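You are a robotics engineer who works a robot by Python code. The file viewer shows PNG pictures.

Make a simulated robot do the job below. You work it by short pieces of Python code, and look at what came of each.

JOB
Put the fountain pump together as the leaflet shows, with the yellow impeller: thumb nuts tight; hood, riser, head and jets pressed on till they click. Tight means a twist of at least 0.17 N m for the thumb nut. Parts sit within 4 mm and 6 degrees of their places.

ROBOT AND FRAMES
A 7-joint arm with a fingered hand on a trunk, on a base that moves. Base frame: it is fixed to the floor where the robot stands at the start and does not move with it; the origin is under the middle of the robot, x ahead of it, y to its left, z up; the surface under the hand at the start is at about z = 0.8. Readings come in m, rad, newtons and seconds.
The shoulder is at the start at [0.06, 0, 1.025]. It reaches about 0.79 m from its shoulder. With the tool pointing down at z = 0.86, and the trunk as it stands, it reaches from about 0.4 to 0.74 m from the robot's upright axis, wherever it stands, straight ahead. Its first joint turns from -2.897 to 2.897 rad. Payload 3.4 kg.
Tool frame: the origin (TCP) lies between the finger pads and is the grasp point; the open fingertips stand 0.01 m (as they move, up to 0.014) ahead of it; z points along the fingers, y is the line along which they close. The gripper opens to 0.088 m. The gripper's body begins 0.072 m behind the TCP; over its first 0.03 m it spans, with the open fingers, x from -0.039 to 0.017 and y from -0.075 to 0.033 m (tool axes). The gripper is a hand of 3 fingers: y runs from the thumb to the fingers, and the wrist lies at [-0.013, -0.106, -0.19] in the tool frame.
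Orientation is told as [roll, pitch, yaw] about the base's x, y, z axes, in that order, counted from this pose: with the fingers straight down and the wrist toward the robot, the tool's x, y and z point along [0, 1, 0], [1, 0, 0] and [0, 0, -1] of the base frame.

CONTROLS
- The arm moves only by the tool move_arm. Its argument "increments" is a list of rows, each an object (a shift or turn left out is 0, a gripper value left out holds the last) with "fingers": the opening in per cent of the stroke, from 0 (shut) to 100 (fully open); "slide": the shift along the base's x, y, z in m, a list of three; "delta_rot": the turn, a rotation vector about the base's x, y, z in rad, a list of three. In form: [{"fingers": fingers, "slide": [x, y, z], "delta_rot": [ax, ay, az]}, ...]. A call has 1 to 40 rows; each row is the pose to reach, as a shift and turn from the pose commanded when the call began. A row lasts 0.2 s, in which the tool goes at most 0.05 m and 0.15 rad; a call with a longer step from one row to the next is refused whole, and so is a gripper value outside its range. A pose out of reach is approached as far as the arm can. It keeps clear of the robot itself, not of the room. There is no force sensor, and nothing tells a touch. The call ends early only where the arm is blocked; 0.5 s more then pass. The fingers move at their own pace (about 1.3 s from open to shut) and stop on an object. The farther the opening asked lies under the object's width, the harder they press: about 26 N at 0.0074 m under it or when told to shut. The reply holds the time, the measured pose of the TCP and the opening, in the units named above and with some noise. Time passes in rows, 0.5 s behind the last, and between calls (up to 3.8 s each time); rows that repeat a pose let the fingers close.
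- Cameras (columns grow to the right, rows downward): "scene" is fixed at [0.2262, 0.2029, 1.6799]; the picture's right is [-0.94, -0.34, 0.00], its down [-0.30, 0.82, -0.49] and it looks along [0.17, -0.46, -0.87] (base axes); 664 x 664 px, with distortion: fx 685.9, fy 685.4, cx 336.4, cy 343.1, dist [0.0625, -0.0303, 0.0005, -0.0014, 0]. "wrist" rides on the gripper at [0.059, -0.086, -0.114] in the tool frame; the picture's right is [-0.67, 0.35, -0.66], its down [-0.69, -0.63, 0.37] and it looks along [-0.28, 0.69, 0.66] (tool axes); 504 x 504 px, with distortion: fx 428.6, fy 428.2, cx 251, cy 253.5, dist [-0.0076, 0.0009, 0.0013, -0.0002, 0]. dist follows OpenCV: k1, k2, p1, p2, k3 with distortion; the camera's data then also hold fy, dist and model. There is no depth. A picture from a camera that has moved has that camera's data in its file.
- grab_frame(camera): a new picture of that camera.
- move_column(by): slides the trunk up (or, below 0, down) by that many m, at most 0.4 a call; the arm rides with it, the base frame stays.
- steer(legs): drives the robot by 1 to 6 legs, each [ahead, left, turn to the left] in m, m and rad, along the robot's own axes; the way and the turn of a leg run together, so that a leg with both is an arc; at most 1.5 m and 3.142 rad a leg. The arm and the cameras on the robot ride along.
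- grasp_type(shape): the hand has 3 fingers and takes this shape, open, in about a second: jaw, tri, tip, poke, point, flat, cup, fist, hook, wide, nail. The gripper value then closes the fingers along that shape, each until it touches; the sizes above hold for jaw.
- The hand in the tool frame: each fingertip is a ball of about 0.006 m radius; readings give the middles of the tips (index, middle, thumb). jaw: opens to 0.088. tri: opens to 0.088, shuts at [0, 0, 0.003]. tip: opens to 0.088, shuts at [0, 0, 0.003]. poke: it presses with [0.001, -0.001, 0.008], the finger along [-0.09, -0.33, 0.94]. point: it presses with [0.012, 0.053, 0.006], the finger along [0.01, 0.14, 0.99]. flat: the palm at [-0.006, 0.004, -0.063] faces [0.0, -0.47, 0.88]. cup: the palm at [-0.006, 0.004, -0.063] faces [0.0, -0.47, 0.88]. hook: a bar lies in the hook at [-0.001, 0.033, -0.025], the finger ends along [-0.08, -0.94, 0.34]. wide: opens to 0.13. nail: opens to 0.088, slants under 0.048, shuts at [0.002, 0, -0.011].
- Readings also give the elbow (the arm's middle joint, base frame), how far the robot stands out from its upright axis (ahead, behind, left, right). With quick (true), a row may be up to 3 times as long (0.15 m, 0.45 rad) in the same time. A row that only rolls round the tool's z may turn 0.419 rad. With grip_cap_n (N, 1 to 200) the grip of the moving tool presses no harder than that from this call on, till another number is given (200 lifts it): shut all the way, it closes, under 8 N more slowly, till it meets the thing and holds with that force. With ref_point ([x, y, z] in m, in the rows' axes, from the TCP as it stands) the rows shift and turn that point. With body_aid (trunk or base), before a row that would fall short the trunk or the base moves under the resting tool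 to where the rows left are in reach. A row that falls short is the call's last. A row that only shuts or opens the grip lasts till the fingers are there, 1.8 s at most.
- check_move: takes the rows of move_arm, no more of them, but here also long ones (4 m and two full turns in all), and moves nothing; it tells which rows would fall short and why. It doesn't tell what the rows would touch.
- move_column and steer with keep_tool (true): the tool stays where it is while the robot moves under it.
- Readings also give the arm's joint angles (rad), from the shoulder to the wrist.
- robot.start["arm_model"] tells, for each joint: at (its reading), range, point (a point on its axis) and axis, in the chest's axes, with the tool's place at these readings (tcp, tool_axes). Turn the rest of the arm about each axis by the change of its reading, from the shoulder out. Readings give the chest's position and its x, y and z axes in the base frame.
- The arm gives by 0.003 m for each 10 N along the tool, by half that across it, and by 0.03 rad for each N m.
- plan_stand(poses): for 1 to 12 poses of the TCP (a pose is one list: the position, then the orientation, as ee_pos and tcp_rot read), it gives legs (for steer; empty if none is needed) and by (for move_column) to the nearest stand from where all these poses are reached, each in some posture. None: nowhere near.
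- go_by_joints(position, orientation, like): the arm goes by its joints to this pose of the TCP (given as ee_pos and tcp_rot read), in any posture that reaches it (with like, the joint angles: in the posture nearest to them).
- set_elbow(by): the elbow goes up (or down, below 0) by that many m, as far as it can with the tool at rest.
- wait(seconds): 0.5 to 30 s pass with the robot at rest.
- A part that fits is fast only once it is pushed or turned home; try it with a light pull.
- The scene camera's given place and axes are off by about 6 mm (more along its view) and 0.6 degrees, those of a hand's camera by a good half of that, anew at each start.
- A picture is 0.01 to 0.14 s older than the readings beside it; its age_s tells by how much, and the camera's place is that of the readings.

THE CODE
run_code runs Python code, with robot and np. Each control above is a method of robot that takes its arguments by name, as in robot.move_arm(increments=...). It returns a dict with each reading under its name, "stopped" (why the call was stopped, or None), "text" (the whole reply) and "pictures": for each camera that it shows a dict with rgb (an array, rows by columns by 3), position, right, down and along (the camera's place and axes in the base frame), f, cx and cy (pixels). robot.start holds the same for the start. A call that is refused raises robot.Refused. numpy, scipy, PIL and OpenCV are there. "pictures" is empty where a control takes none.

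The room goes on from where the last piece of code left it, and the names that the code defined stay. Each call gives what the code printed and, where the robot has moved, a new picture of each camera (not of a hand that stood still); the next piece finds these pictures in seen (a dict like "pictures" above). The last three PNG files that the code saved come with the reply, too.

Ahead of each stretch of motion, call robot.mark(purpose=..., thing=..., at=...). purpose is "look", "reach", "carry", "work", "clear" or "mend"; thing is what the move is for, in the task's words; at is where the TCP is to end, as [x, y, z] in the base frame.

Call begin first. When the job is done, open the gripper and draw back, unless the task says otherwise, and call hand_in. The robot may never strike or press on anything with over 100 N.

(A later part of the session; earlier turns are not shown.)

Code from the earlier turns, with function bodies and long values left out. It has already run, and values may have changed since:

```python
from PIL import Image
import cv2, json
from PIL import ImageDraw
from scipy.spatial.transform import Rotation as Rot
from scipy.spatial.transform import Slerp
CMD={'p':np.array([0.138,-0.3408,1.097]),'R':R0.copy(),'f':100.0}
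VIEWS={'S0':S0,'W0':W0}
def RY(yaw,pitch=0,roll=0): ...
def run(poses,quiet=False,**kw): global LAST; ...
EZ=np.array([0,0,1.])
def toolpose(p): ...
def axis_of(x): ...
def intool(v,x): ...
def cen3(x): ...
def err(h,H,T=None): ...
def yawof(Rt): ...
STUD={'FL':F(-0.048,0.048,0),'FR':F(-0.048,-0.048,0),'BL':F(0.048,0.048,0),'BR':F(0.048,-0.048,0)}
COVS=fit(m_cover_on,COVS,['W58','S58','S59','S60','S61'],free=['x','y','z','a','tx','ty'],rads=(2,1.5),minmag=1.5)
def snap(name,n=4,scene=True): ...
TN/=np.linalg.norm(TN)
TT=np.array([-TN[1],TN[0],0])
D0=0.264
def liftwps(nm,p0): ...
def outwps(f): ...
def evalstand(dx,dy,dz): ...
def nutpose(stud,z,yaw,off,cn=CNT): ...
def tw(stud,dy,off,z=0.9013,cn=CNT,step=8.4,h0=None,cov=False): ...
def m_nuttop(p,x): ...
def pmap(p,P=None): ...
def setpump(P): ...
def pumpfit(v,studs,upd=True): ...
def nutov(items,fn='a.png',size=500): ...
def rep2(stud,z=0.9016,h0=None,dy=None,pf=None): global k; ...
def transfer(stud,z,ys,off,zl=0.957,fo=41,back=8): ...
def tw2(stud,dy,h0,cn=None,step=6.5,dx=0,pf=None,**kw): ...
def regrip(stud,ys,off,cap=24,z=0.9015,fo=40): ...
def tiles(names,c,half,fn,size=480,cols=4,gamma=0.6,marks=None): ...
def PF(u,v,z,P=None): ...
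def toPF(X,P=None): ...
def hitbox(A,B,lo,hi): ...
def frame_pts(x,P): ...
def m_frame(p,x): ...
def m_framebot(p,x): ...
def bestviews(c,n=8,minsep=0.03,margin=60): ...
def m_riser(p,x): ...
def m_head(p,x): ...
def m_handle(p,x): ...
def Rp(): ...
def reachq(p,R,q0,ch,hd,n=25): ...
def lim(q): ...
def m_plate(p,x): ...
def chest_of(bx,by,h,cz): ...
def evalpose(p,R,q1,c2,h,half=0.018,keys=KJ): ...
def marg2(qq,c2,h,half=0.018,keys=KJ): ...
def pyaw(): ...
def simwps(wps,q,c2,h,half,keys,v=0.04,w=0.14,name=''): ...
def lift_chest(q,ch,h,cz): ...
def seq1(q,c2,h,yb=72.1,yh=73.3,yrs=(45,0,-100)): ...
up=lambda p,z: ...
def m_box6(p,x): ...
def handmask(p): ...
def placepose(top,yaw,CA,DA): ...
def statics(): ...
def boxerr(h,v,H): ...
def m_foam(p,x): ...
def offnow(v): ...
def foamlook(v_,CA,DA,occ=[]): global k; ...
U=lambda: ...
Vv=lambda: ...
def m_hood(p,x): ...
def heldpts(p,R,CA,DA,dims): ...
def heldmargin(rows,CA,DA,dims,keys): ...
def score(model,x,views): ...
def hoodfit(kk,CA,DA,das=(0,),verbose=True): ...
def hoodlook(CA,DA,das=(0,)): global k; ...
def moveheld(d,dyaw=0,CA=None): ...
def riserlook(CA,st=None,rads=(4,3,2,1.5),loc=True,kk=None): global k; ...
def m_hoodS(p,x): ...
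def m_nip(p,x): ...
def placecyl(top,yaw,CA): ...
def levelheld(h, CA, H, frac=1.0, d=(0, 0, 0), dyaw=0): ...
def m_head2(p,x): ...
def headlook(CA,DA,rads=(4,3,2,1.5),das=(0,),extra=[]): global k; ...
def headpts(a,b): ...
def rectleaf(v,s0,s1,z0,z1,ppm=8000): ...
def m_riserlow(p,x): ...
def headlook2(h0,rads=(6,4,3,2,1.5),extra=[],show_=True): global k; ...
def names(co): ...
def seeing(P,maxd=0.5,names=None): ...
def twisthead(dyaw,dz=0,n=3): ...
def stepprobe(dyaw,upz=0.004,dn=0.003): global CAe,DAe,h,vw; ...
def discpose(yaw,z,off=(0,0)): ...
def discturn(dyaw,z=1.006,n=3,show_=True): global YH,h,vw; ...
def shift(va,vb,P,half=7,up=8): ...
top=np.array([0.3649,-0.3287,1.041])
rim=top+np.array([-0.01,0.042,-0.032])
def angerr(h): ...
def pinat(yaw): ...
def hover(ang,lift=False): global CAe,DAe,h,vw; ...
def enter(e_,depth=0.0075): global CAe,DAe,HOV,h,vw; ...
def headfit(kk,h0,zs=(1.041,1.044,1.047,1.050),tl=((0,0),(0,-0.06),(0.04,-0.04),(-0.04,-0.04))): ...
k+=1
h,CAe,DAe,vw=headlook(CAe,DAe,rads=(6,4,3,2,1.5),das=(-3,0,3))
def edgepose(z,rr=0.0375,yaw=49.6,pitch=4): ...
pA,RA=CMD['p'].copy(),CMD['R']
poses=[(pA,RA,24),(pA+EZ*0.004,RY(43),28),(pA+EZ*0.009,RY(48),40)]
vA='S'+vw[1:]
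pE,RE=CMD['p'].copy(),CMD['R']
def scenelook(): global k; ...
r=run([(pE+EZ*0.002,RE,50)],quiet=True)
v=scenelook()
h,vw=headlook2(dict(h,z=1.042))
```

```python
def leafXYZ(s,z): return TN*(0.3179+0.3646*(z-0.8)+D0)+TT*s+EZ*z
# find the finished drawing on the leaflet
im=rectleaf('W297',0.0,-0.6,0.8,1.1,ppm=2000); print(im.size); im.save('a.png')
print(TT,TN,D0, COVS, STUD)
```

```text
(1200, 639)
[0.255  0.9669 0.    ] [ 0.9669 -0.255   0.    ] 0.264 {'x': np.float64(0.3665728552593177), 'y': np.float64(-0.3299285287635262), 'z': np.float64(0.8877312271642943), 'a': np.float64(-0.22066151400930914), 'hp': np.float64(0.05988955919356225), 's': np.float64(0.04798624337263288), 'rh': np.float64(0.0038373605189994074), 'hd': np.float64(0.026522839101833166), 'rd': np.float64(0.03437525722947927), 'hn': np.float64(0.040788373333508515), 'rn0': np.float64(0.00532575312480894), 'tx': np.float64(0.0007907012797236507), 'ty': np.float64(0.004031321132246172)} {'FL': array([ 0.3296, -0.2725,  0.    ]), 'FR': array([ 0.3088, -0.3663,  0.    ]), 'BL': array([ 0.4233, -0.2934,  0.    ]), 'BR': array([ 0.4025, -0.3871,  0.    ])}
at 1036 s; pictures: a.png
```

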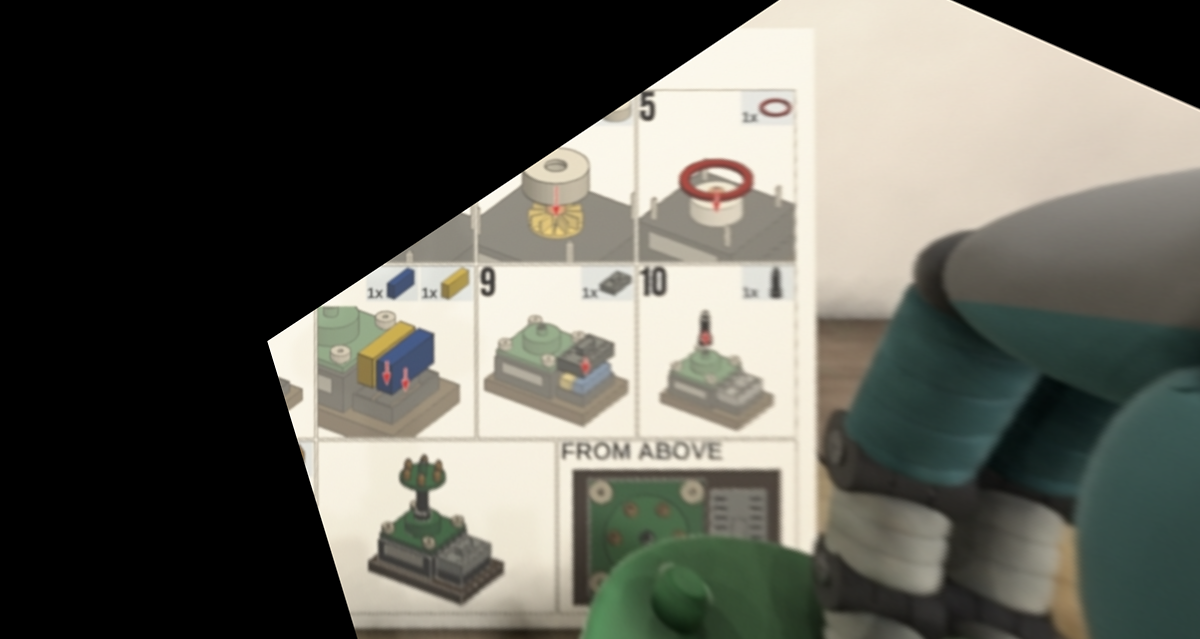

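```python
Pf=leafXYZ(-0.218,0.852); A=seeing(Pf,0.32); 
nrm=TN-0.3646*EZ; nrm/=np.linalg.norm(nrm)
sc=[]
for a in A:
    p=VIEWS[a[0]]; d=Pf-np.array(p['position']); dist=np.linalg.norm(d); cs=d@nrm/dist
    sc.append((dist/np.sqrt(max(cs,0.05)),a[0],round(dist,3),round(cs,2)))
sc.sort(); print(sc[:24])
sel=[s_[1] for s_ in sc[:12]]
im=Image.new('RGB',(480*4,480*3))
for i,v in enumerate(sel):
    t_=rectleaf(v,-0.178,-0.258,0.814,0.889,ppm=6000).resize((480,480)); ImageDraw.Draw(t_).text((3,3),v,fill=(255,0,0)); im.paste(t_,(480*(i%4),480*(i//4)))
im.save('a.png')
```

```text
[(np.float64(0.25336945851268583), 'W134', np.float64(0.245), np.float64(0.94)), (np.float64(0.2543334129802898), 'W132', np.float64(0.246), np.float64(0.93)), (np.float64(0.2549079663851809), 'W129', np.float64(0.246), np.float64(0.93)), (np.float64(0.254932627076359), 'W130', np.float64(0.246), np.float64(0.93)), (np.float64(0.25530483283620137), 'W126', np.float64(0.247), np.float64(0.93)), (np.float64(0.25538720834543194), 'W128', np.float64(0.247), np.float64(0.93)), (np.float64(0.25574363541050266), 'W127', np.float64(0.247), np.float64(0.93)), (np.float64(0.255828307629708), 'W124', np.float64(0.247), np.float64(0.93)), (np.float64(0.25586741285670755), 'W125', np.float64(0.247), np.float64(0.93)), (np.float64(0.2563883494695189), 'W123', np.float64(0.248), np.float64(0.93)), (np.float64(0.25674415385531774), 'W118', np.float64(0.248), np.float64(0.93)), (np.float64(0.2568377323044116), 'W122', np.float64(0.248), np.float64(0.93)), (np.float64(0.2572841787523881), 'W116', np.float64(0.248), np.float64(0.93)), (np.float64(0.25746620336176396), 'W119', np.float64(0.248), np.float64(0.93)), (np.float64(0.2575018651867786), 'W120', np.float64(0.248), np.float64(0.93)), (np.float64(0.2575559918434877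), 'W121', np.float64(0.249), np.float64(0.93)), (np.float64(0.25772605042492547), 'W117', np.float64(0.249), np.float64(0.93)), (np.float64(0.25782315788604826), 'W115', np.float64(0.249), np.float64(0.93)), (np.float64(0.25791937455411207), 'W113', np.float64(0.249), np.float64(0.93)), (np.float64(0.26400026183287056), 'W133', np.float64(0.257), np.float64(0.95)), (np.float64(0.2648329570722603), 'W131', np.float64(0.258), np.float64(0.95)), (np.float64(0.27563825457605917), 'W223', np.float64(0.269), np.float64(0.95)), (np.float64(0.27853710591026865), 'W112', np.float64(0.271), np.float64(0.94)), (np.float64(0.2800165870523404), 'W222', np.float64(0.273), np.float64(0.95))]
at 1036 s; pictures: a.png
```

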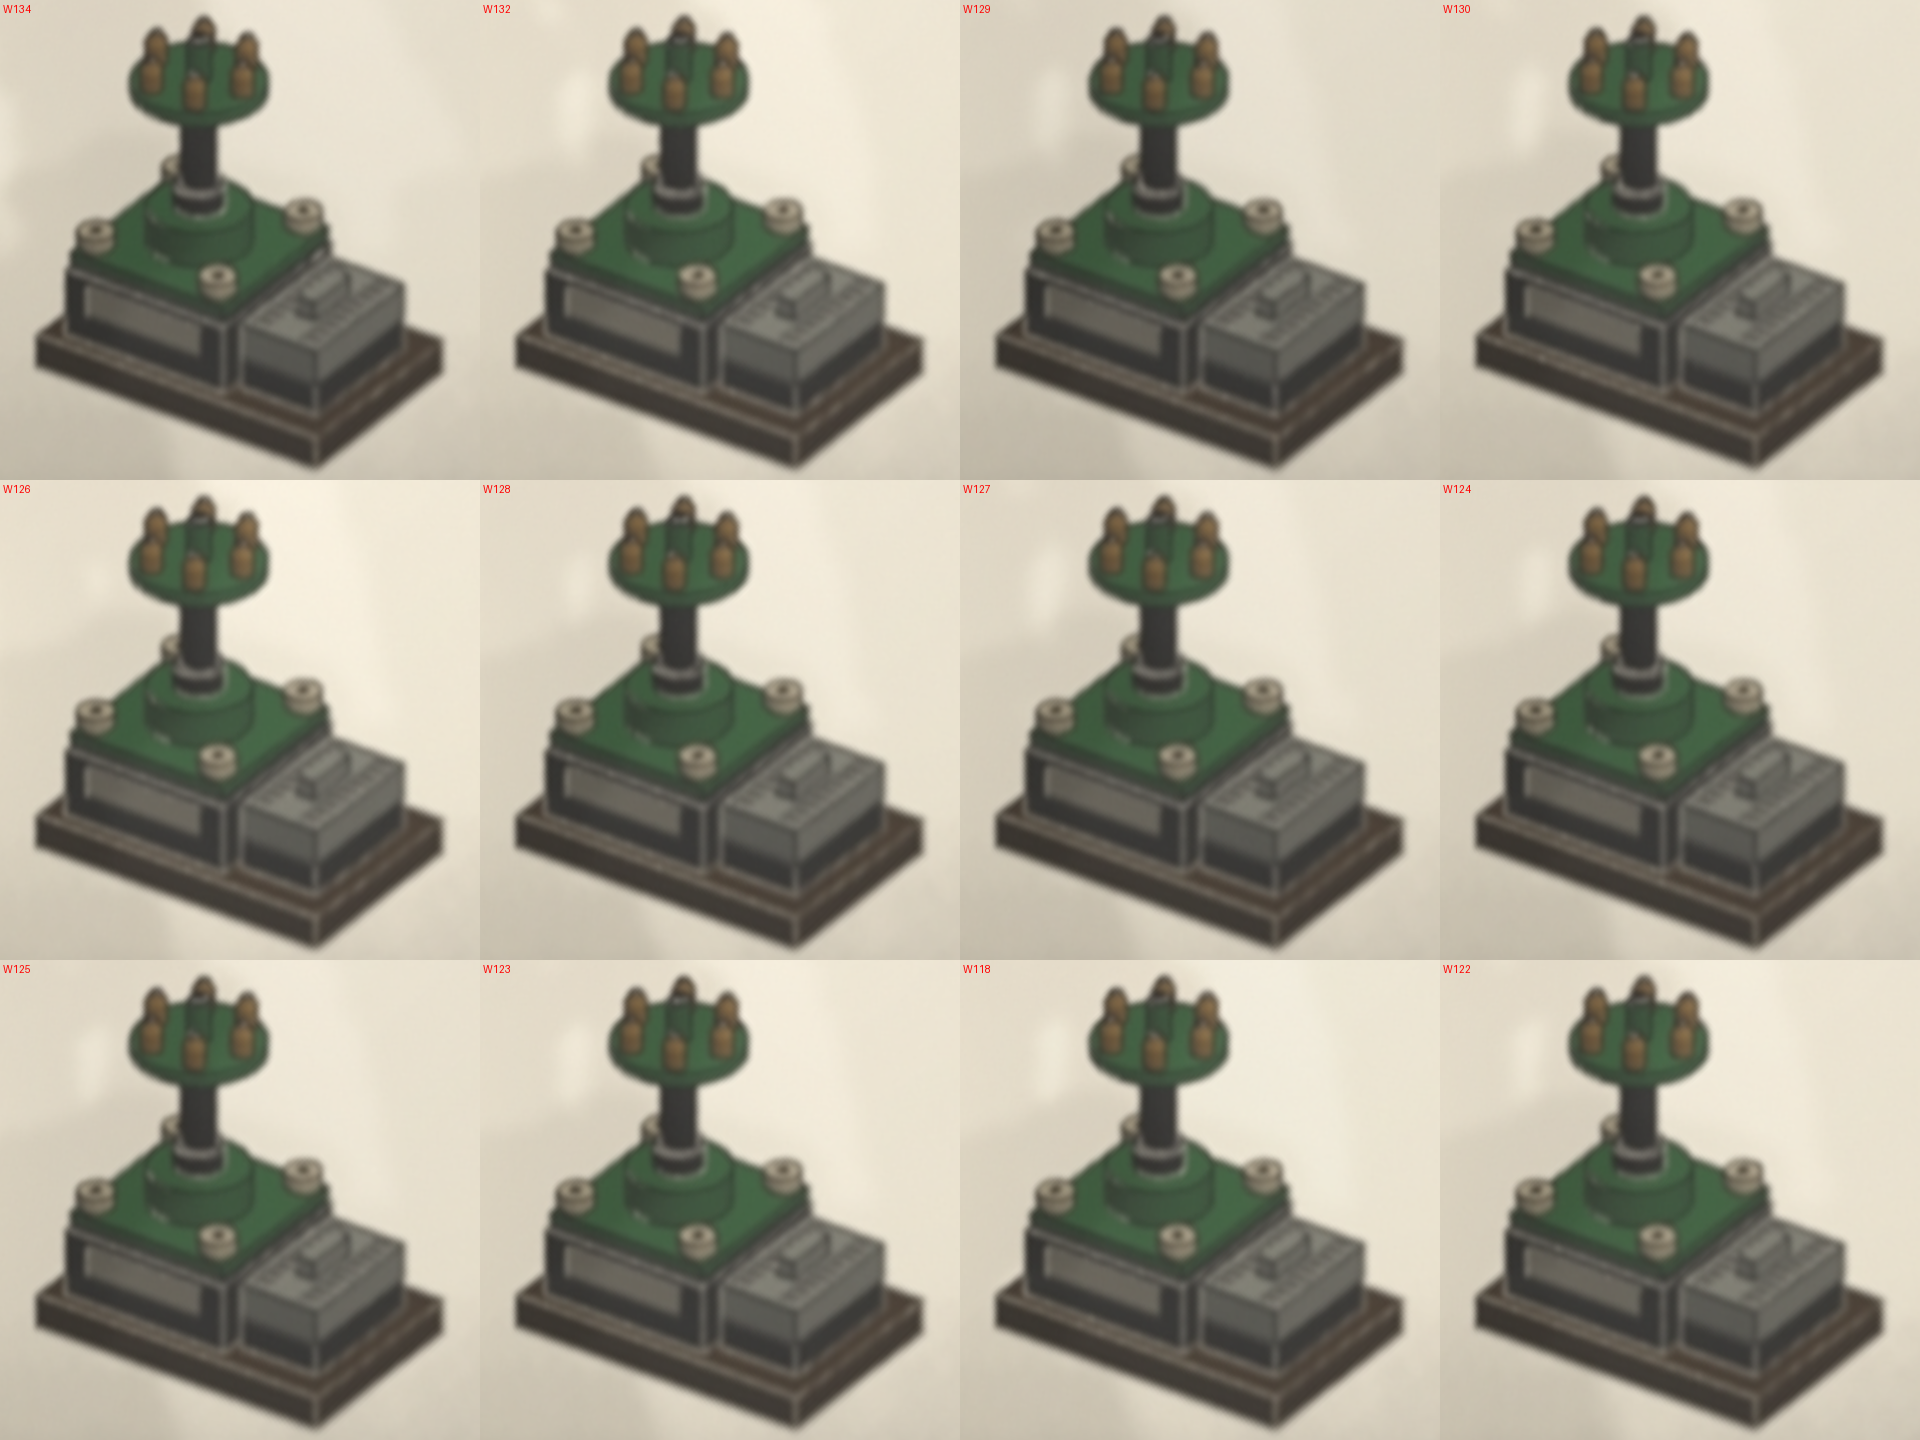

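```python
ims=[np.asarray(rectleaf(s_[1],-0.178,-0.258,0.812,0.891,ppm=16000)).astype(np.float32) for s_ in sc[:19]]
ref=cv2.cvtColor(ims[0],cv2.COLOR_RGB2GRAY); acc=[]
for I in ims:
    Wm=np.eye(2,3,dtype=np.float32); cc_,Wm=cv2.findTransformECC(ref,cv2.cvtColor(I,cv2.COLOR_RGB2GRAY),Wm,cv2.MOTION_TRANSLATION,(3,40,1e-5),None,5)
    acc.append(cv2.warpAffine(I,Wm,(I.shape[1],I.shape[0]),flags=cv2.INTER_CUBIC|cv2.WARP_INVERSE_MAP,borderMode=cv2.BORDER_REPLICATE))
AV=np.mean(acc,0); SHP=np.clip(AV+1.6*(AV-cv2.GaussianBlur(AV,(0,0),9)),0,255)
SHP=(255*(SHP/255)**0.7).astype(np.uint8); im=Image.fromarray(SHP); d=ImageDraw.Draw(im)
for x_ in range(0,im.size[0],100): d.line([(x_,0),(x_,10)],fill=(255,0,255)); d.text((x_+2,10),str(x_),fill=(255,0,255))
for y_ in range(0,im.size[1],100): d.line([(0,y_),(10,y_)],fill=(255,0,255)); d.text((12,y_-4),str(y_),fill=(255,0,255))
im.save('a.png'); print(im.size)
```

```text
(1281, 1346)
at 1036 s; pictures: a.png
```

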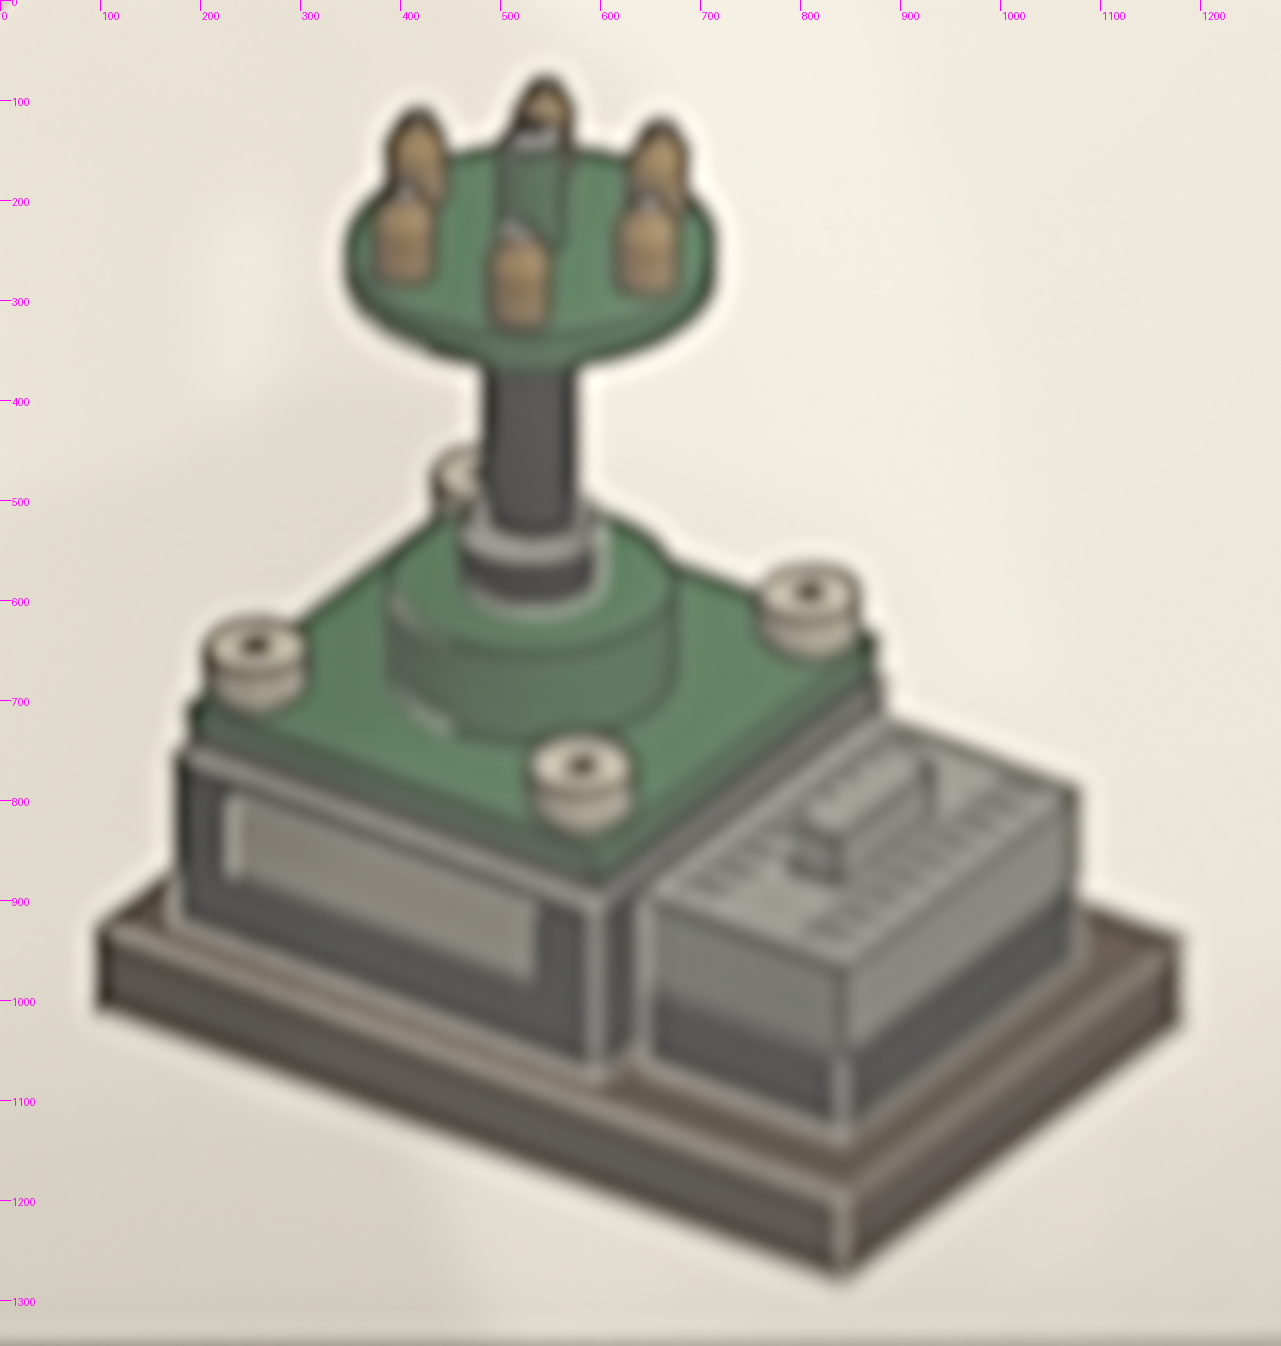

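```python
robot.mark(purpose='mend',thing='head',at=[0.365,-0.329,1.055])
OFFT=np.array([-0.0012,0.0012,0])   # tool minus command, as measured lately
def gripcmd(h,yaw,z=1.0265,tx=0.0006):
    a=axis_of(h); c=cen3(h); q_=c+a*((z-0.003-c[2])/a[2]); Rr=RY(yaw); return np.r_[q_[:2],z]-Rr@np.array([tx,0,0])-OFFT,Rr
def tubein(): 
    return np.round(1000*(CAe[0]+CAe[1]*(0.003-CAe[0][2])/CAe[1][2]),1)[:2]
def relook(z=1.043):
    global h,vw,CAe,DAe
    h,vw=headlook2(dict(h,z=z)); CAe=intool(vw,h); DAe=h['a']-yawof(toolpose(VIEWS[vw])[1]); print('tube in tool',tubein())
pg,Rg=gripcmd(h,40)
p_,R_=edgepose(1.029,0.036)
poses=[(p_,R_,48),((p_+pg)/2+EZ*0.004,RY(45),36),(pg+EZ*0.005,Rg,28),(pg,Rg,26)]
r=run(poses); relook()
```

```text
t 1037.5 ee [0.365, -0.328, 1.0281] rot [ 0.2  0.1 39.8] w 0.0259 cmd [ 0.3672 -0.3299  1.0265] stopped None q [0.386, 0.148, -0.419, 1.674, 0.714, 1.415, -1.754]
W328 leaf 61 edges 46 med 0.32 corr [-0.3  0.8  0.6 -1.2  1.1 -0.5] sd [0.19 0.15 0.08] tool [ 0.3653 -0.3294  1.0274] tool-cmd mm [-1.9  0.4  0.9] deg [ 0.13  0.25 -0.12]
score 148 in tool [  0.7   1.4 -13.1] angle err 2.38
top err mm [0.01 1.31] z 1.0405 | bottom err mm [-1.01  0.12] z 0.9845 tilt deg [1.  1.2]
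tube in tool [0.6 1. ]
at 1037 s; pictures: scene, wrist, a.png
```

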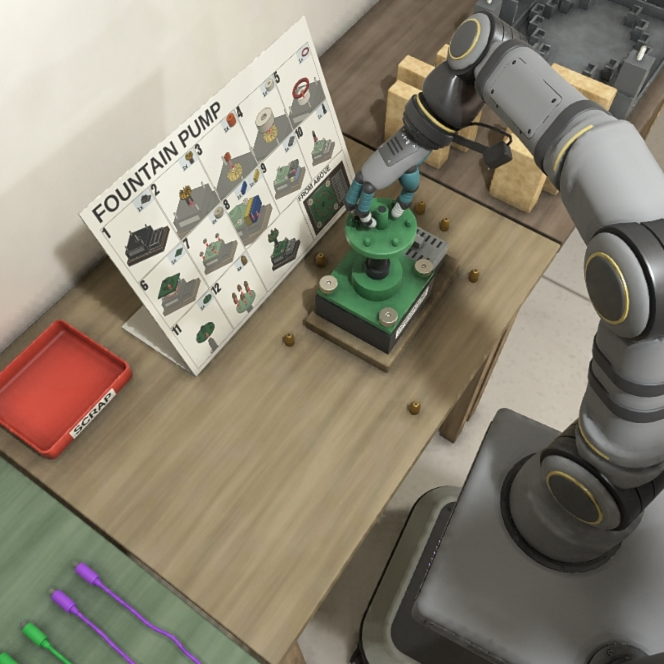

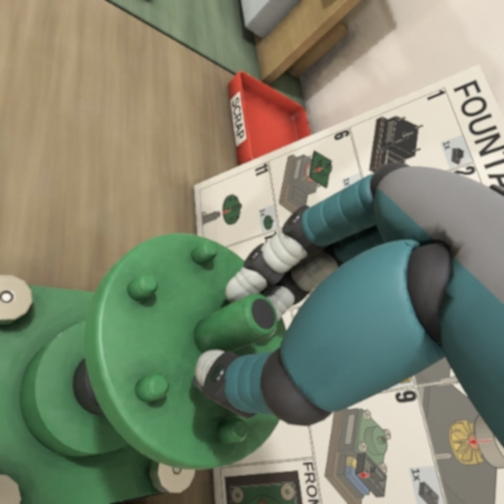

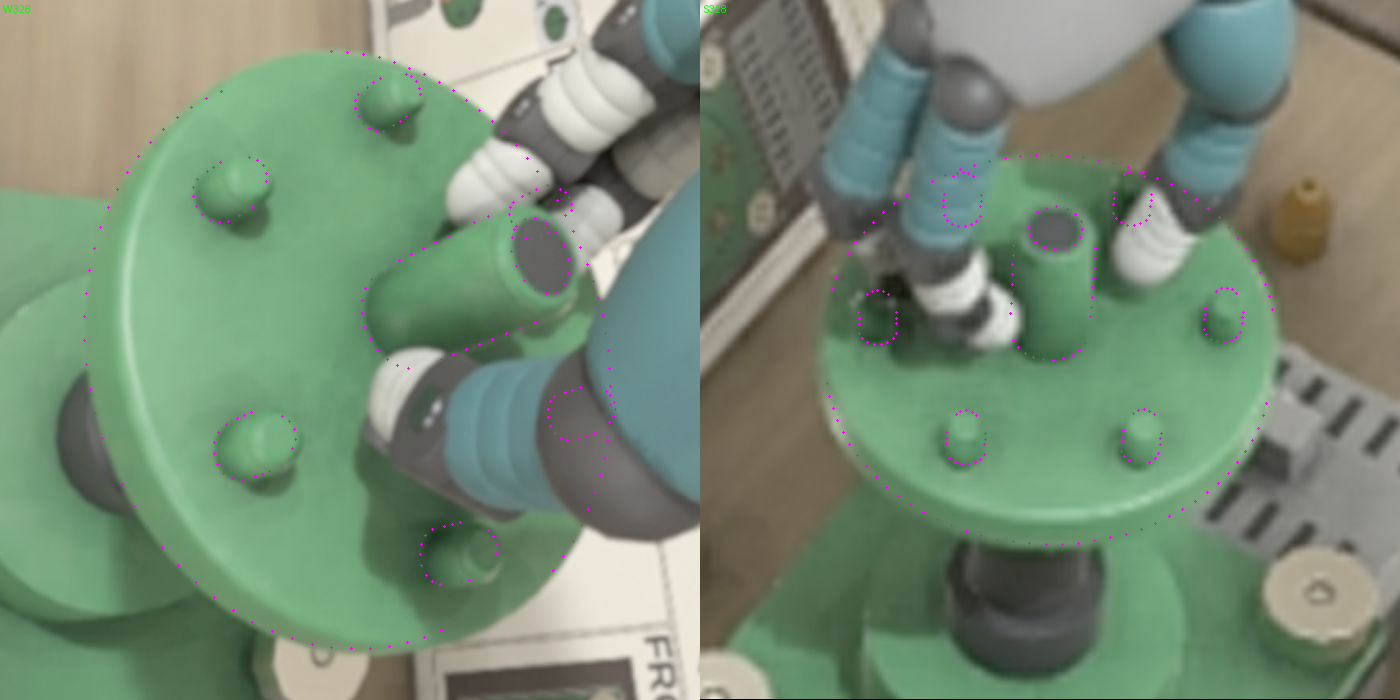

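```python
def walkoff(z0=None,close=True,lift=0.024):
    global h,CAe,DAe,vw
    Rc=CMD['R']; cc=np.array([0.3652,-0.3290,0])-Rc@np.array([0.0006,0,0])-OFFT; cc[2]=0
    zr=toolpose(VIEWS[vw])[0][2] if z0 is None else z0   # tool height with the head at its present depth
    gap=0.9965-(h['z']-0.056)
    poses=[(CMD['p'],Rc,0),(CMD['p'],Rc,0)] if close else []
    N_=16
    for i in range(N_):
        a_=2*np.pi*(i+0.5)/6; s_=min(1,(i+1)/2,(N_-i)/2)
        poses.append((cc+s_*(Rc@np.array([0.002*np.cos(a_),0.0034*np.sin(a_),0]))+EZ*(zr+0.003+(gap-0.002)*(i+1)/N_),Rc,0))
    r=run(poses,quiet=True,grip_cap_n=13); F_=(r['ee_pos'][2]-CMD['p'][2])/0.0003; print('walk F',round(F_,1),r['fingertips'])
    if F_>-7 and r['fingertips'][0][1]>0.006:
        z_=CMD['p'][2]; r=run([(cc+EZ*(z_+dz),Rc,0) for dz in (0.003,0.008,0.015,lift-0.003,lift)],quiet=True,grip_cap_n=11)
        h,CAe,DAe,vw=headlook(CAe,DAe+np.radians(6),rads=(9,6,4,3,2,1.5),das=(-6,0,6)); err(h,0.056,pinat(np.degrees(yawof(Rc)))); return True
    relook(1.046); return False
ok=walkoff()
```

```text
walk F 3.6 [[0.0064, 0.0114, 0.0024], [-0.0091, 0.0071, 0.0045], [0.0011, -0.01, 0.0024]]
W329 leaf 60 edges 61 med 0.3 corr [ 0.2  0.5  1.3 -0.6  0.6  0.7] sd [0.21 0.14 0.07] tool [ 0.3652 -0.3305  1.0634] tool-cmd mm [-1.6  0.1 -1. ] deg [ 0.1   0.28 -0.05]
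score 149 in tool [  0.1   1.  -10.6] [-0.056  0.04  -0.998] da 44.3 angle err 6.79 tips [[6.4, 11.4, 2.4], [-9.1, 7.1, 4.5], [-0.6, -9.8, 1.8]]
top err mm [ 0.72 -0.63] z 1.074 | bottom err mm [-3.27  0.42] z 1.0182 tilt deg [ 4.1 -1.1]
at 1044 s; pictures: scene, wrist, a.png
```

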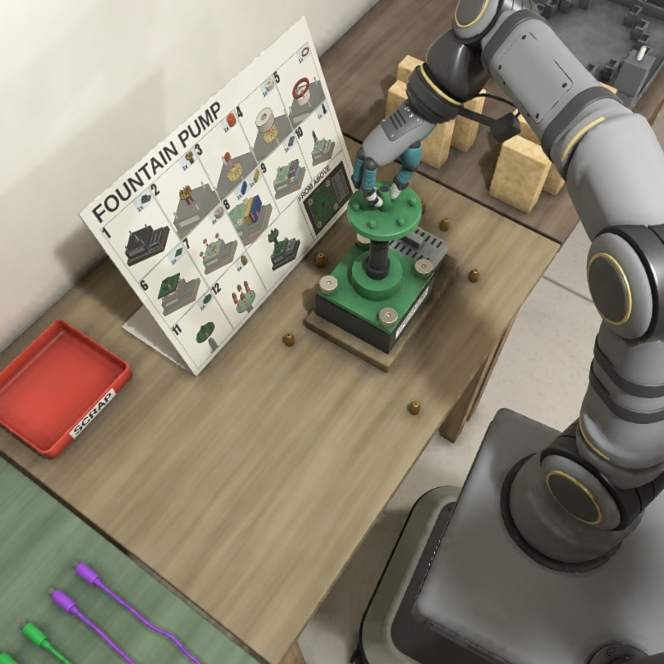

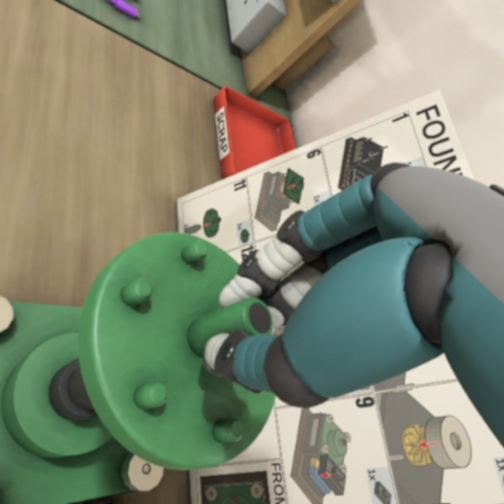

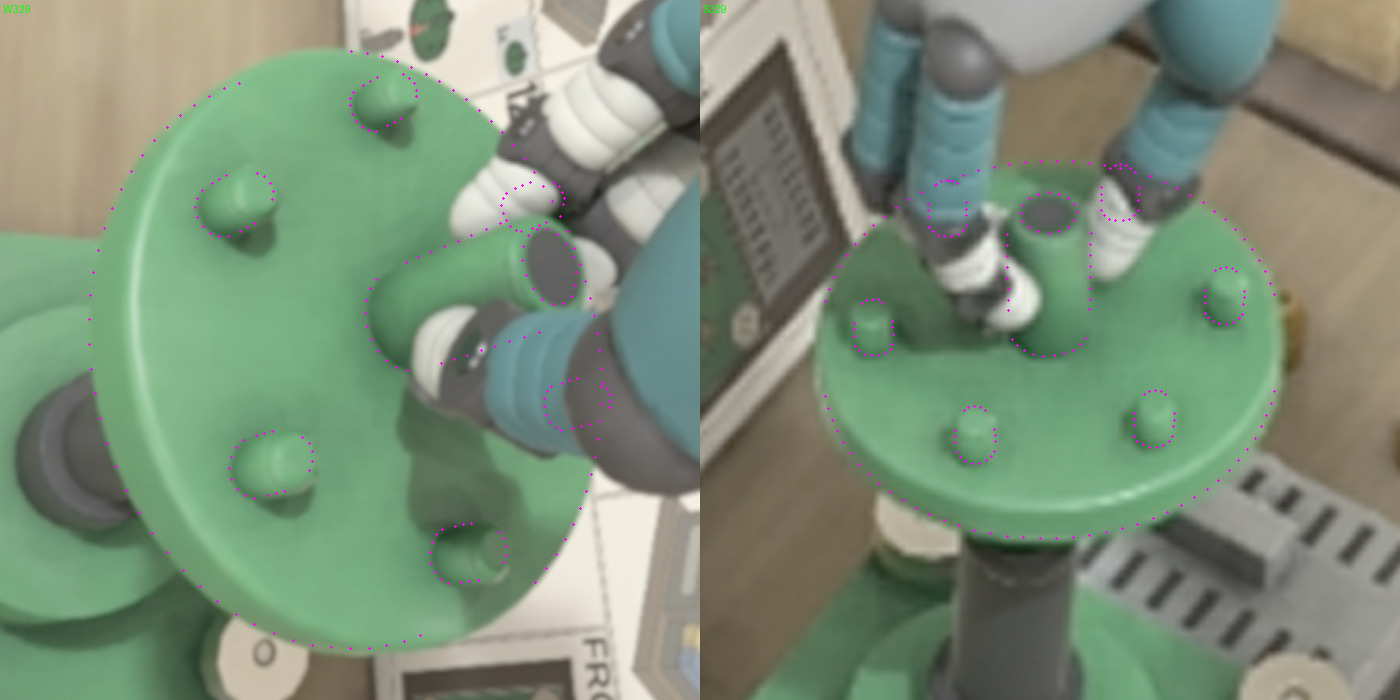

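```python
def seat(e_,zend=1.0045,dyaw=0):
    yaw=np.degrees(yawof(CMD['R']))+dyaw
    p1_,R1_=levelheld(h,CAe,0.056,1.0,d=(-e_[0],-e_[1],0),dyaw=dyaw)
    Rl=RY(yaw,0.4,0.4); tx_=float(np.clip(tubein()[0],-3,1))/1000
    pe=np.array([0.3652,-0.3290,0])-Rl@np.array([tx_,0,0])-np.array([-0.0018,0.0019,0]); sl=Slerp([0,1],Rot.from_matrix([R1_,Rl]))
    poses=[(p1_-EZ*0.0005,R1_,0),(p1_-EZ*0.003,R1_,0),(p1_-EZ*0.007,R1_,0),(p1_-EZ*(e_[2]+0.0075),R1_,0)]
    z0=poses[-1][0][2]; n=int(np.ceil((z0-zend)/0.004)); zs=list(np.linspace(z0,zend,n+1)[1:])+[zend]
    for i,z in enumerate(zs):
        f_=min(1,(i+1)/n); poses.append((np.r_[(p1_*(1-f_)+pe*f_)[:2],z],sl(min(1,(i+1)/4)).as_matrix(),0))
    r=run(poses,quiet=True); print('press F',round((r['ee_pos'][2]-CMD['p'][2])/0.0003,1), r['fingertips']); relook(1.042)
robot.mark(purpose='mend',thing='head',at=[0.365,-0.329,1.018])
e_=hover(14)
if np.linalg.norm(e_[:2])<0.0025 and e_[2]>0.001: seat(e_,dyaw=14-angerr(h))
```

```text
W330 leaf 14 edges 47 med 0.25 corr [ 0.1  0.4 -0.1  1.7 -1.1 -3.8] sd [0.23 0.17 0.11] tool [ 0.3657 -0.33    1.0461] tool-cmd mm [-1.2  0.  -0.6] deg [ 0.21  0.32 -0.13]
score 148 in tool [  0.3   1.  -10.6] [-0.05   0.04  -0.998] da 44.14 angle err 13.81 tips [[6.4, 11.4, 2.4], [-9.1, 7.1, 4.5], [-0.6, -9.8, 1.8]]
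top err mm [0.22 0.27] z 1.0567 | bottom err mm [ 0.35 -0.07] z 1.0007 tilt deg [-0.1  0.4]
press F 50.7 [[0.0064, 0.0114, 0.0024], [-0.0097, 0.0051, 0.0033], [0.0004, -0.0103, 0.002]]
W331 leaf 11 edges 37 med 0.3 corr [ 0.1  0.2  1.  -1.   0.5  0.2] sd [0.25 0.21 0.14] tool [ 0.366  -0.3305  1.0192] tool-cmd mm [-1.7  1.  14.7] deg [-0.3  -0.32 -0.12]
score 153 in tool [  1.5   0.4 -21. ] angle err 11.7
top err mm [-0.73  0.2 ] z 1.0401 | bottom err mm [-0.92  0.32] z 0.9841 tilt deg [ 0.2 -0.1]
tube in tool [1.6 0.5]
at 1048 s; pictures: scene, wrist, a.png
```

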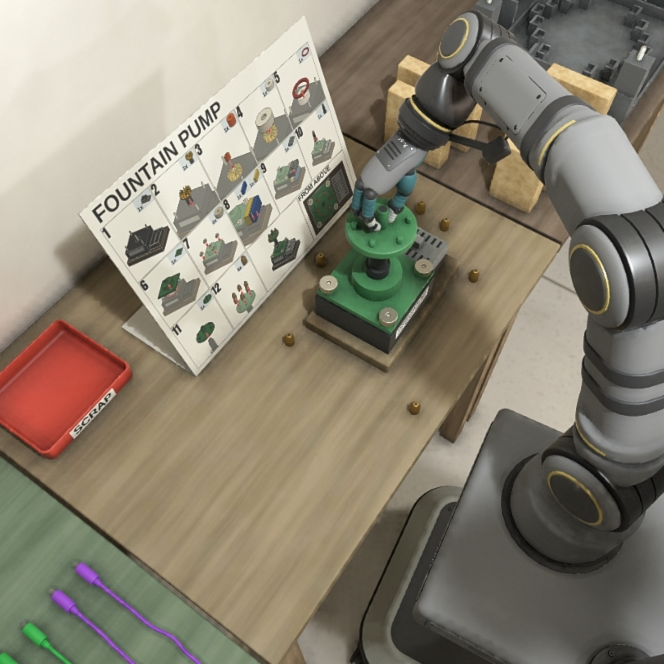

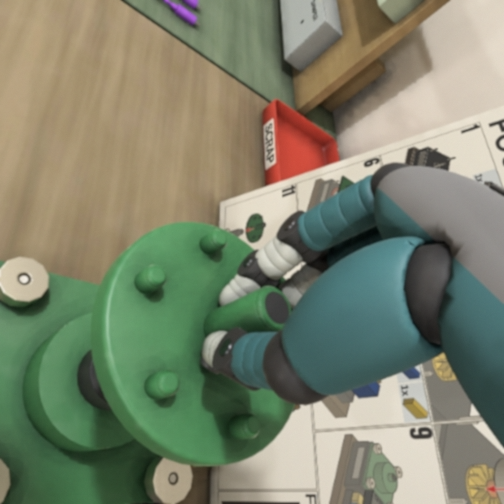

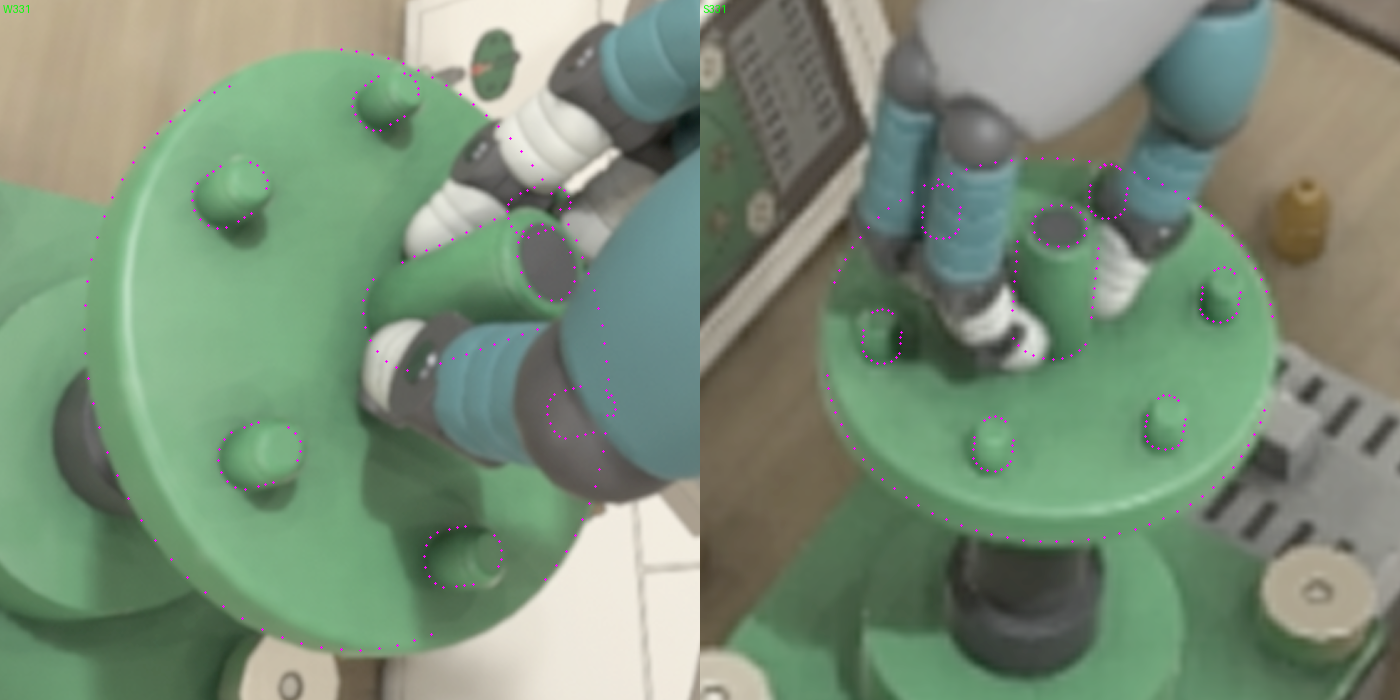

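```python
def regrip_test(yaw):
    vS='S'+vw[1:]; pc,Rc=CMD['p'].copy(),CMD['R']; y0=np.degrees(yawof(Rc)); pg,Rg=gripcmd(h,yaw,1.0255,0.0008)
    poses=[(np.r_[pc[:2],1.012],Rc,0),(np.r_[(pc[:2]+pg[:2])/2,1.0195],Rc,22),(np.r_[pg[:2],1.022],RY(y0+(yaw-y0)*0.2),22),(np.r_[pg[:2],1.0245],RY(y0+(yaw-y0)*0.6),22),(pg,Rg,22),(pg,Rg,0),(pg,Rg,0)]
    dd=Rg@np.array([0,-0.0036,0])
    poses+=[(pg+dd*0.5+EZ*0.002,Rg,0),(pg+dd+EZ*0.0036,Rg,0),(pg+dd+EZ*0.0036,Rg,0)]
    r=run(poses,quiet=True,grip_cap_n=12); print('pull F',round((r['ee_pos'][2]-CMD['p'][2])/0.0003,1), r['fingertips']); relook(1.042)
    sh_=shift(vS,'S'+vw[1:],top,6,16); print('tube top shift',sh_,'tilt',np.round(np.degrees([h['tx'],h['ty']]),1)); return np.linalg.norm(sh_[0])
robot.mark(purpose='work',thing='head',at=[0.365,-0.329,1.026])
s_=regrip_test(32)
```

```text
pull F -12.3 [[0.0053, 0.0131, 0.0042], [-0.0089, 0.0095, 0.0042], [0.0002, -0.0095, 0.0017]]
W332 leaf 90 edges 53 med 0.31 corr [ 0.3  0.   0.2 -0.9  0.5 -0.3] sd [0.18 0.15 0.08] tool [ 0.3637 -0.3306  1.0257] tool-cmd mm [-0.   2.3 -3.4] deg [0.45 0.23 0.1 ]
score 150 in tool [  0.3   1.5 -14.6] angle err 11.59
top err mm [-1.07 -0.32] z 1.0403 | bottom err mm [-1.09  0.3 ] z 0.9843 tilt deg [ 0.  -0.6]
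tube in tool [0.3 1.6]
tube top shift (array([ 0.19, -0.12]), 0.946) tilt [ 0.  -0.6]
at 1052 s; pictures: scene, wrist, a.png
```

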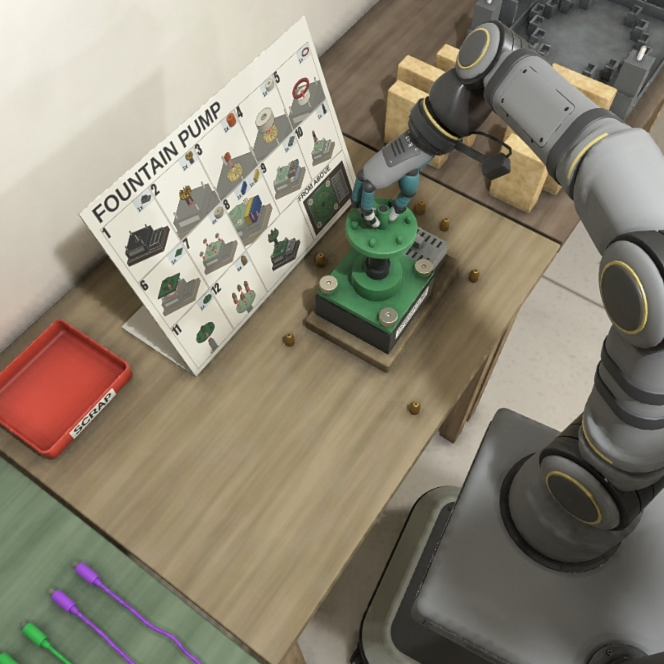

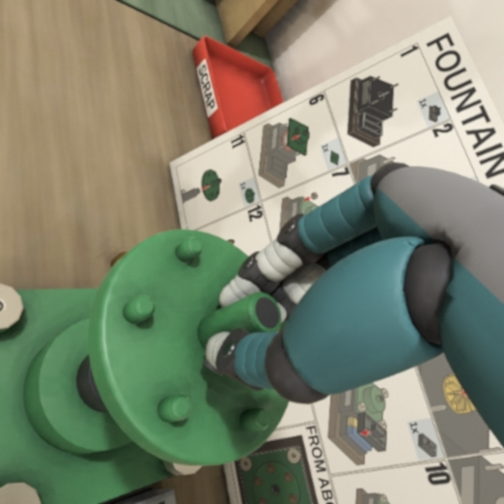

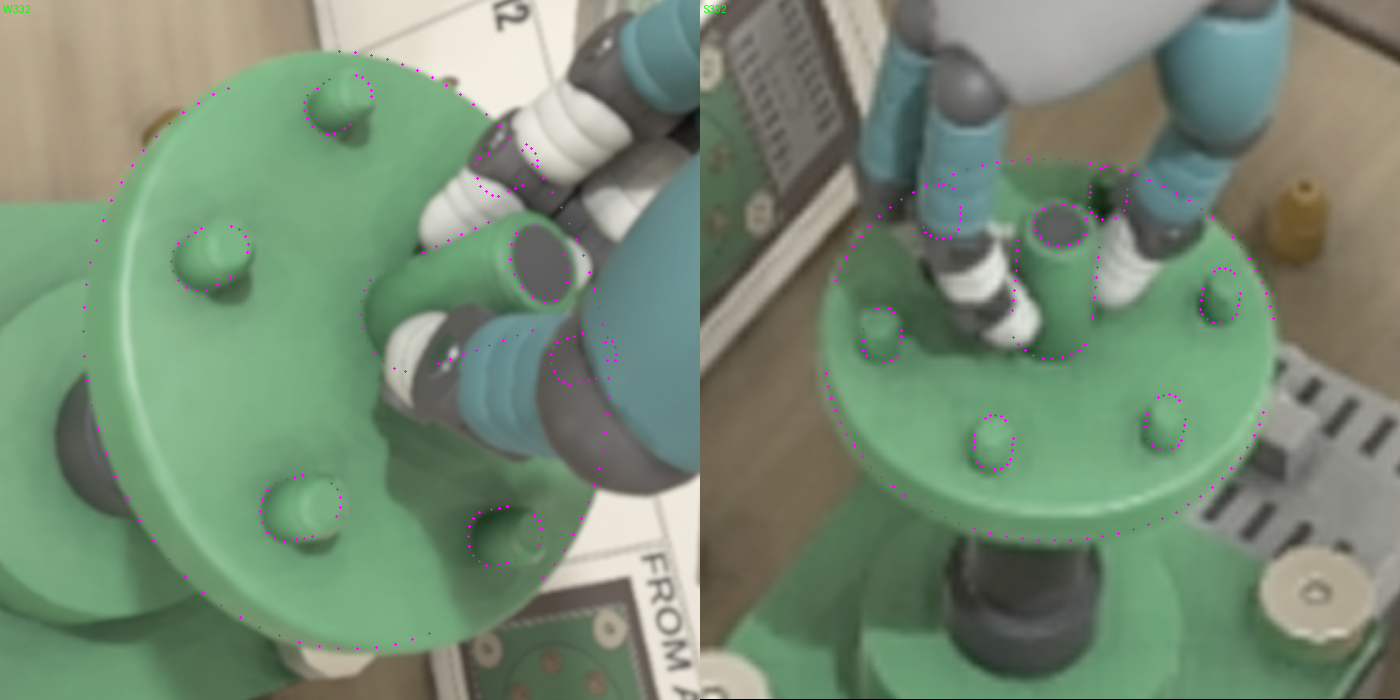

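```python
def rockonce(vS):
    Rc=CMD['R']; cc=np.array([0.3652,-0.3290,0])-Rc@np.array([0.0006,0,0])-OFFT; cc[2]=CMD['p'][2]+0.0005
    poses=[(cc+Rc@np.array([0.0022*np.cos(a_),0.0042*np.sin(a_),0]),Rc,0) for a_ in np.radians([-30,30,90,150,210,250,250])]
    r=run(poses,quiet=True); print('pull F',round((r['ee_pos'][2]-CMD['p'][2])/0.0003,1), r['fingertips']); relook(1.043)
    sh_=shift(vS,'S'+vw[1:],top,6,16); print('tube top shift',sh_); return np.linalg.norm(sh_[0])
s_=rockonce('S331')
```

```text
pull F -5.0 [[0.0046, 0.0116, 0.0038], [-0.0098, 0.0093, 0.0025], [-0.0006, -0.0098, 0.0026]]
W333 leaf 90 edges 55 med 0.31 corr [ 0.1 -0.1  1.  -0.9  1.9  0.3] sd [0.18 0.15 0.08] tool [ 0.3642 -0.3314  1.0268] tool-cmd mm [ 0.4  2.1 -2.8] deg [0.43 0.12 0.11]
score 141 in tool [ -0.1   0.2 -14.8] angle err 10.87
top err mm [-1.59 -2.13] z 1.0416 | bottom err mm [-1.15  0.19] z 0.9856 tilt deg [-0.5 -2.4]
tube in tool [0.3 0.6]
tube top shift (array([ 1.44, -1.5 ]), 0.851)
at 1053 s; pictures: scene, wrist, a.png
```

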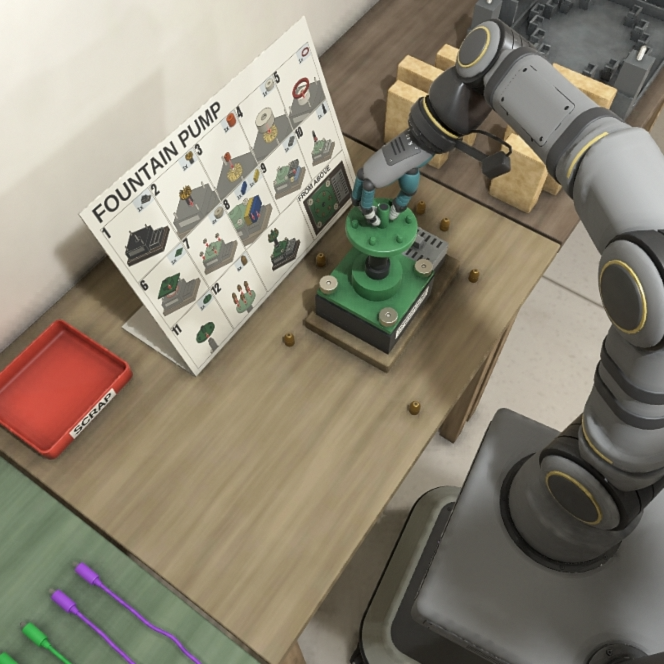

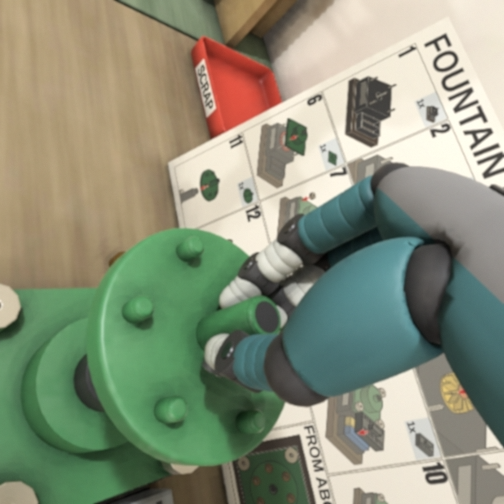

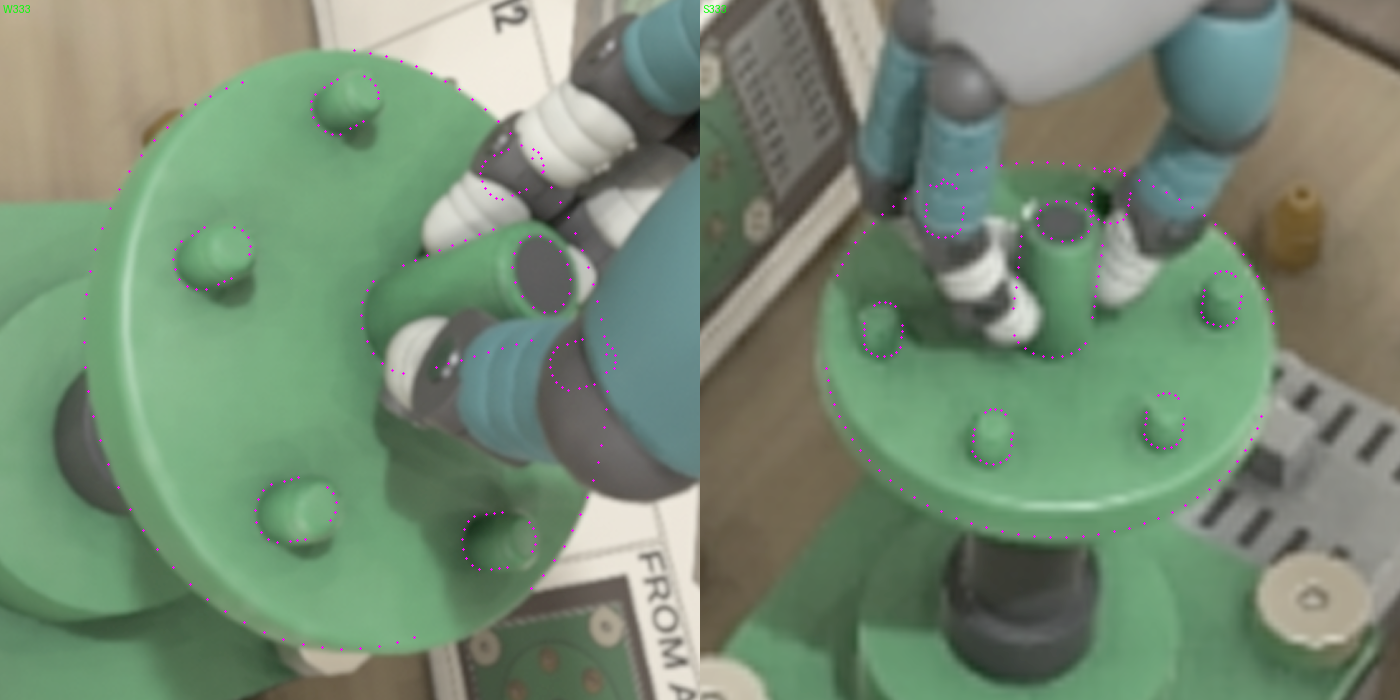

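```python
robot.mark(purpose='mend',thing='head',at=[0.365,-0.329,1.018])
ok=walkoff(close=False,lift=0.02)
if ok:
    e_=hover(25)
    if np.linalg.norm(e_[:2])<0.0025 and e_[2]>0.001: seat(e_,dyaw=25-angerr(h))
```

```text
walk F -5.2 [[0.0052, 0.011, 0.0039], [-0.0092, 0.0076, 0.0033], [-0.0002, -0.0109, 0.0036]]
W334 leaf 90 edges 65 med 0.33 corr [ 0.5  0.4  1.6 -0.8  0.9  0.8] sd [0.2  0.15 0.08] tool [ 0.3642 -0.3304  1.0575] tool-cmd mm [-2.5  0.3 -1.3] deg [0.35 0.16 0.05]
score 148 in tool [  0.5   1.1 -14.3] [ 0.014  0.03  -0.999] da 51.51 angle err 6.09 tips [[5.2, 12.2, 4.5], [-10.1, 8.3, 3.3], [-0.2, -9.2, 2.2]]
top err mm [-0.29 -0.4 ] z 1.0718 | bottom err mm [-1.45 -1.64] z 1.0159 tilt deg [1.2 1.3]
W335 leaf 16 edges 55 med 0.26 corr [-0.  -0.1  0.2 -0.6  0.5  1.1] sd [0.26 0.2  0.14] tool [ 0.3656 -0.33    1.0416] tool-cmd mm [-1.7  0.1 -1.7] deg [ 0.17  0.29 -0.06]
score 140 in tool [  0.    1.2 -14.4] [-0.021  0.028 -0.999] da 55.47 angle err 28.84 tips [[5.3, 11.9, 3.3], [-9.4, 8.0, 2.8], [-0.2, -9.2, 2.2]]
top err mm [ 0.86 -0.24] z 1.056 | bottom err mm [-0.38  0.84] z 1.0001 tilt deg [ 1.3 -1.1]
press F 48.0 [[0.0059, 0.0098, 0.0033], [-0.0094, 0.008, 0.0028], [-0.0016, -0.0098, 0.0013]]
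W336 leaf 12 edges 37 med 0.24 corr [ 0.1  0.5  0.4 -0.6  0.4 -0.2] sd [0.25 0.21 0.15] tool [ 0.3657 -0.3296  1.0188] tool-cmd mm [-1.6  1.5 14.3] deg [-0.28 -0.29  0.01]
score 163 in tool [  0.5  -0.1 -21.4] angle err 24.32
top err mm [-0.59  0.07] z 1.0402 | bottom err mm [-0.77  0.16] z 0.9842 tilt deg [ 0.2 -0.1]
tube in tool [0.6 0.1]
at 1063 s; pictures: scene, wrist, a.png
```

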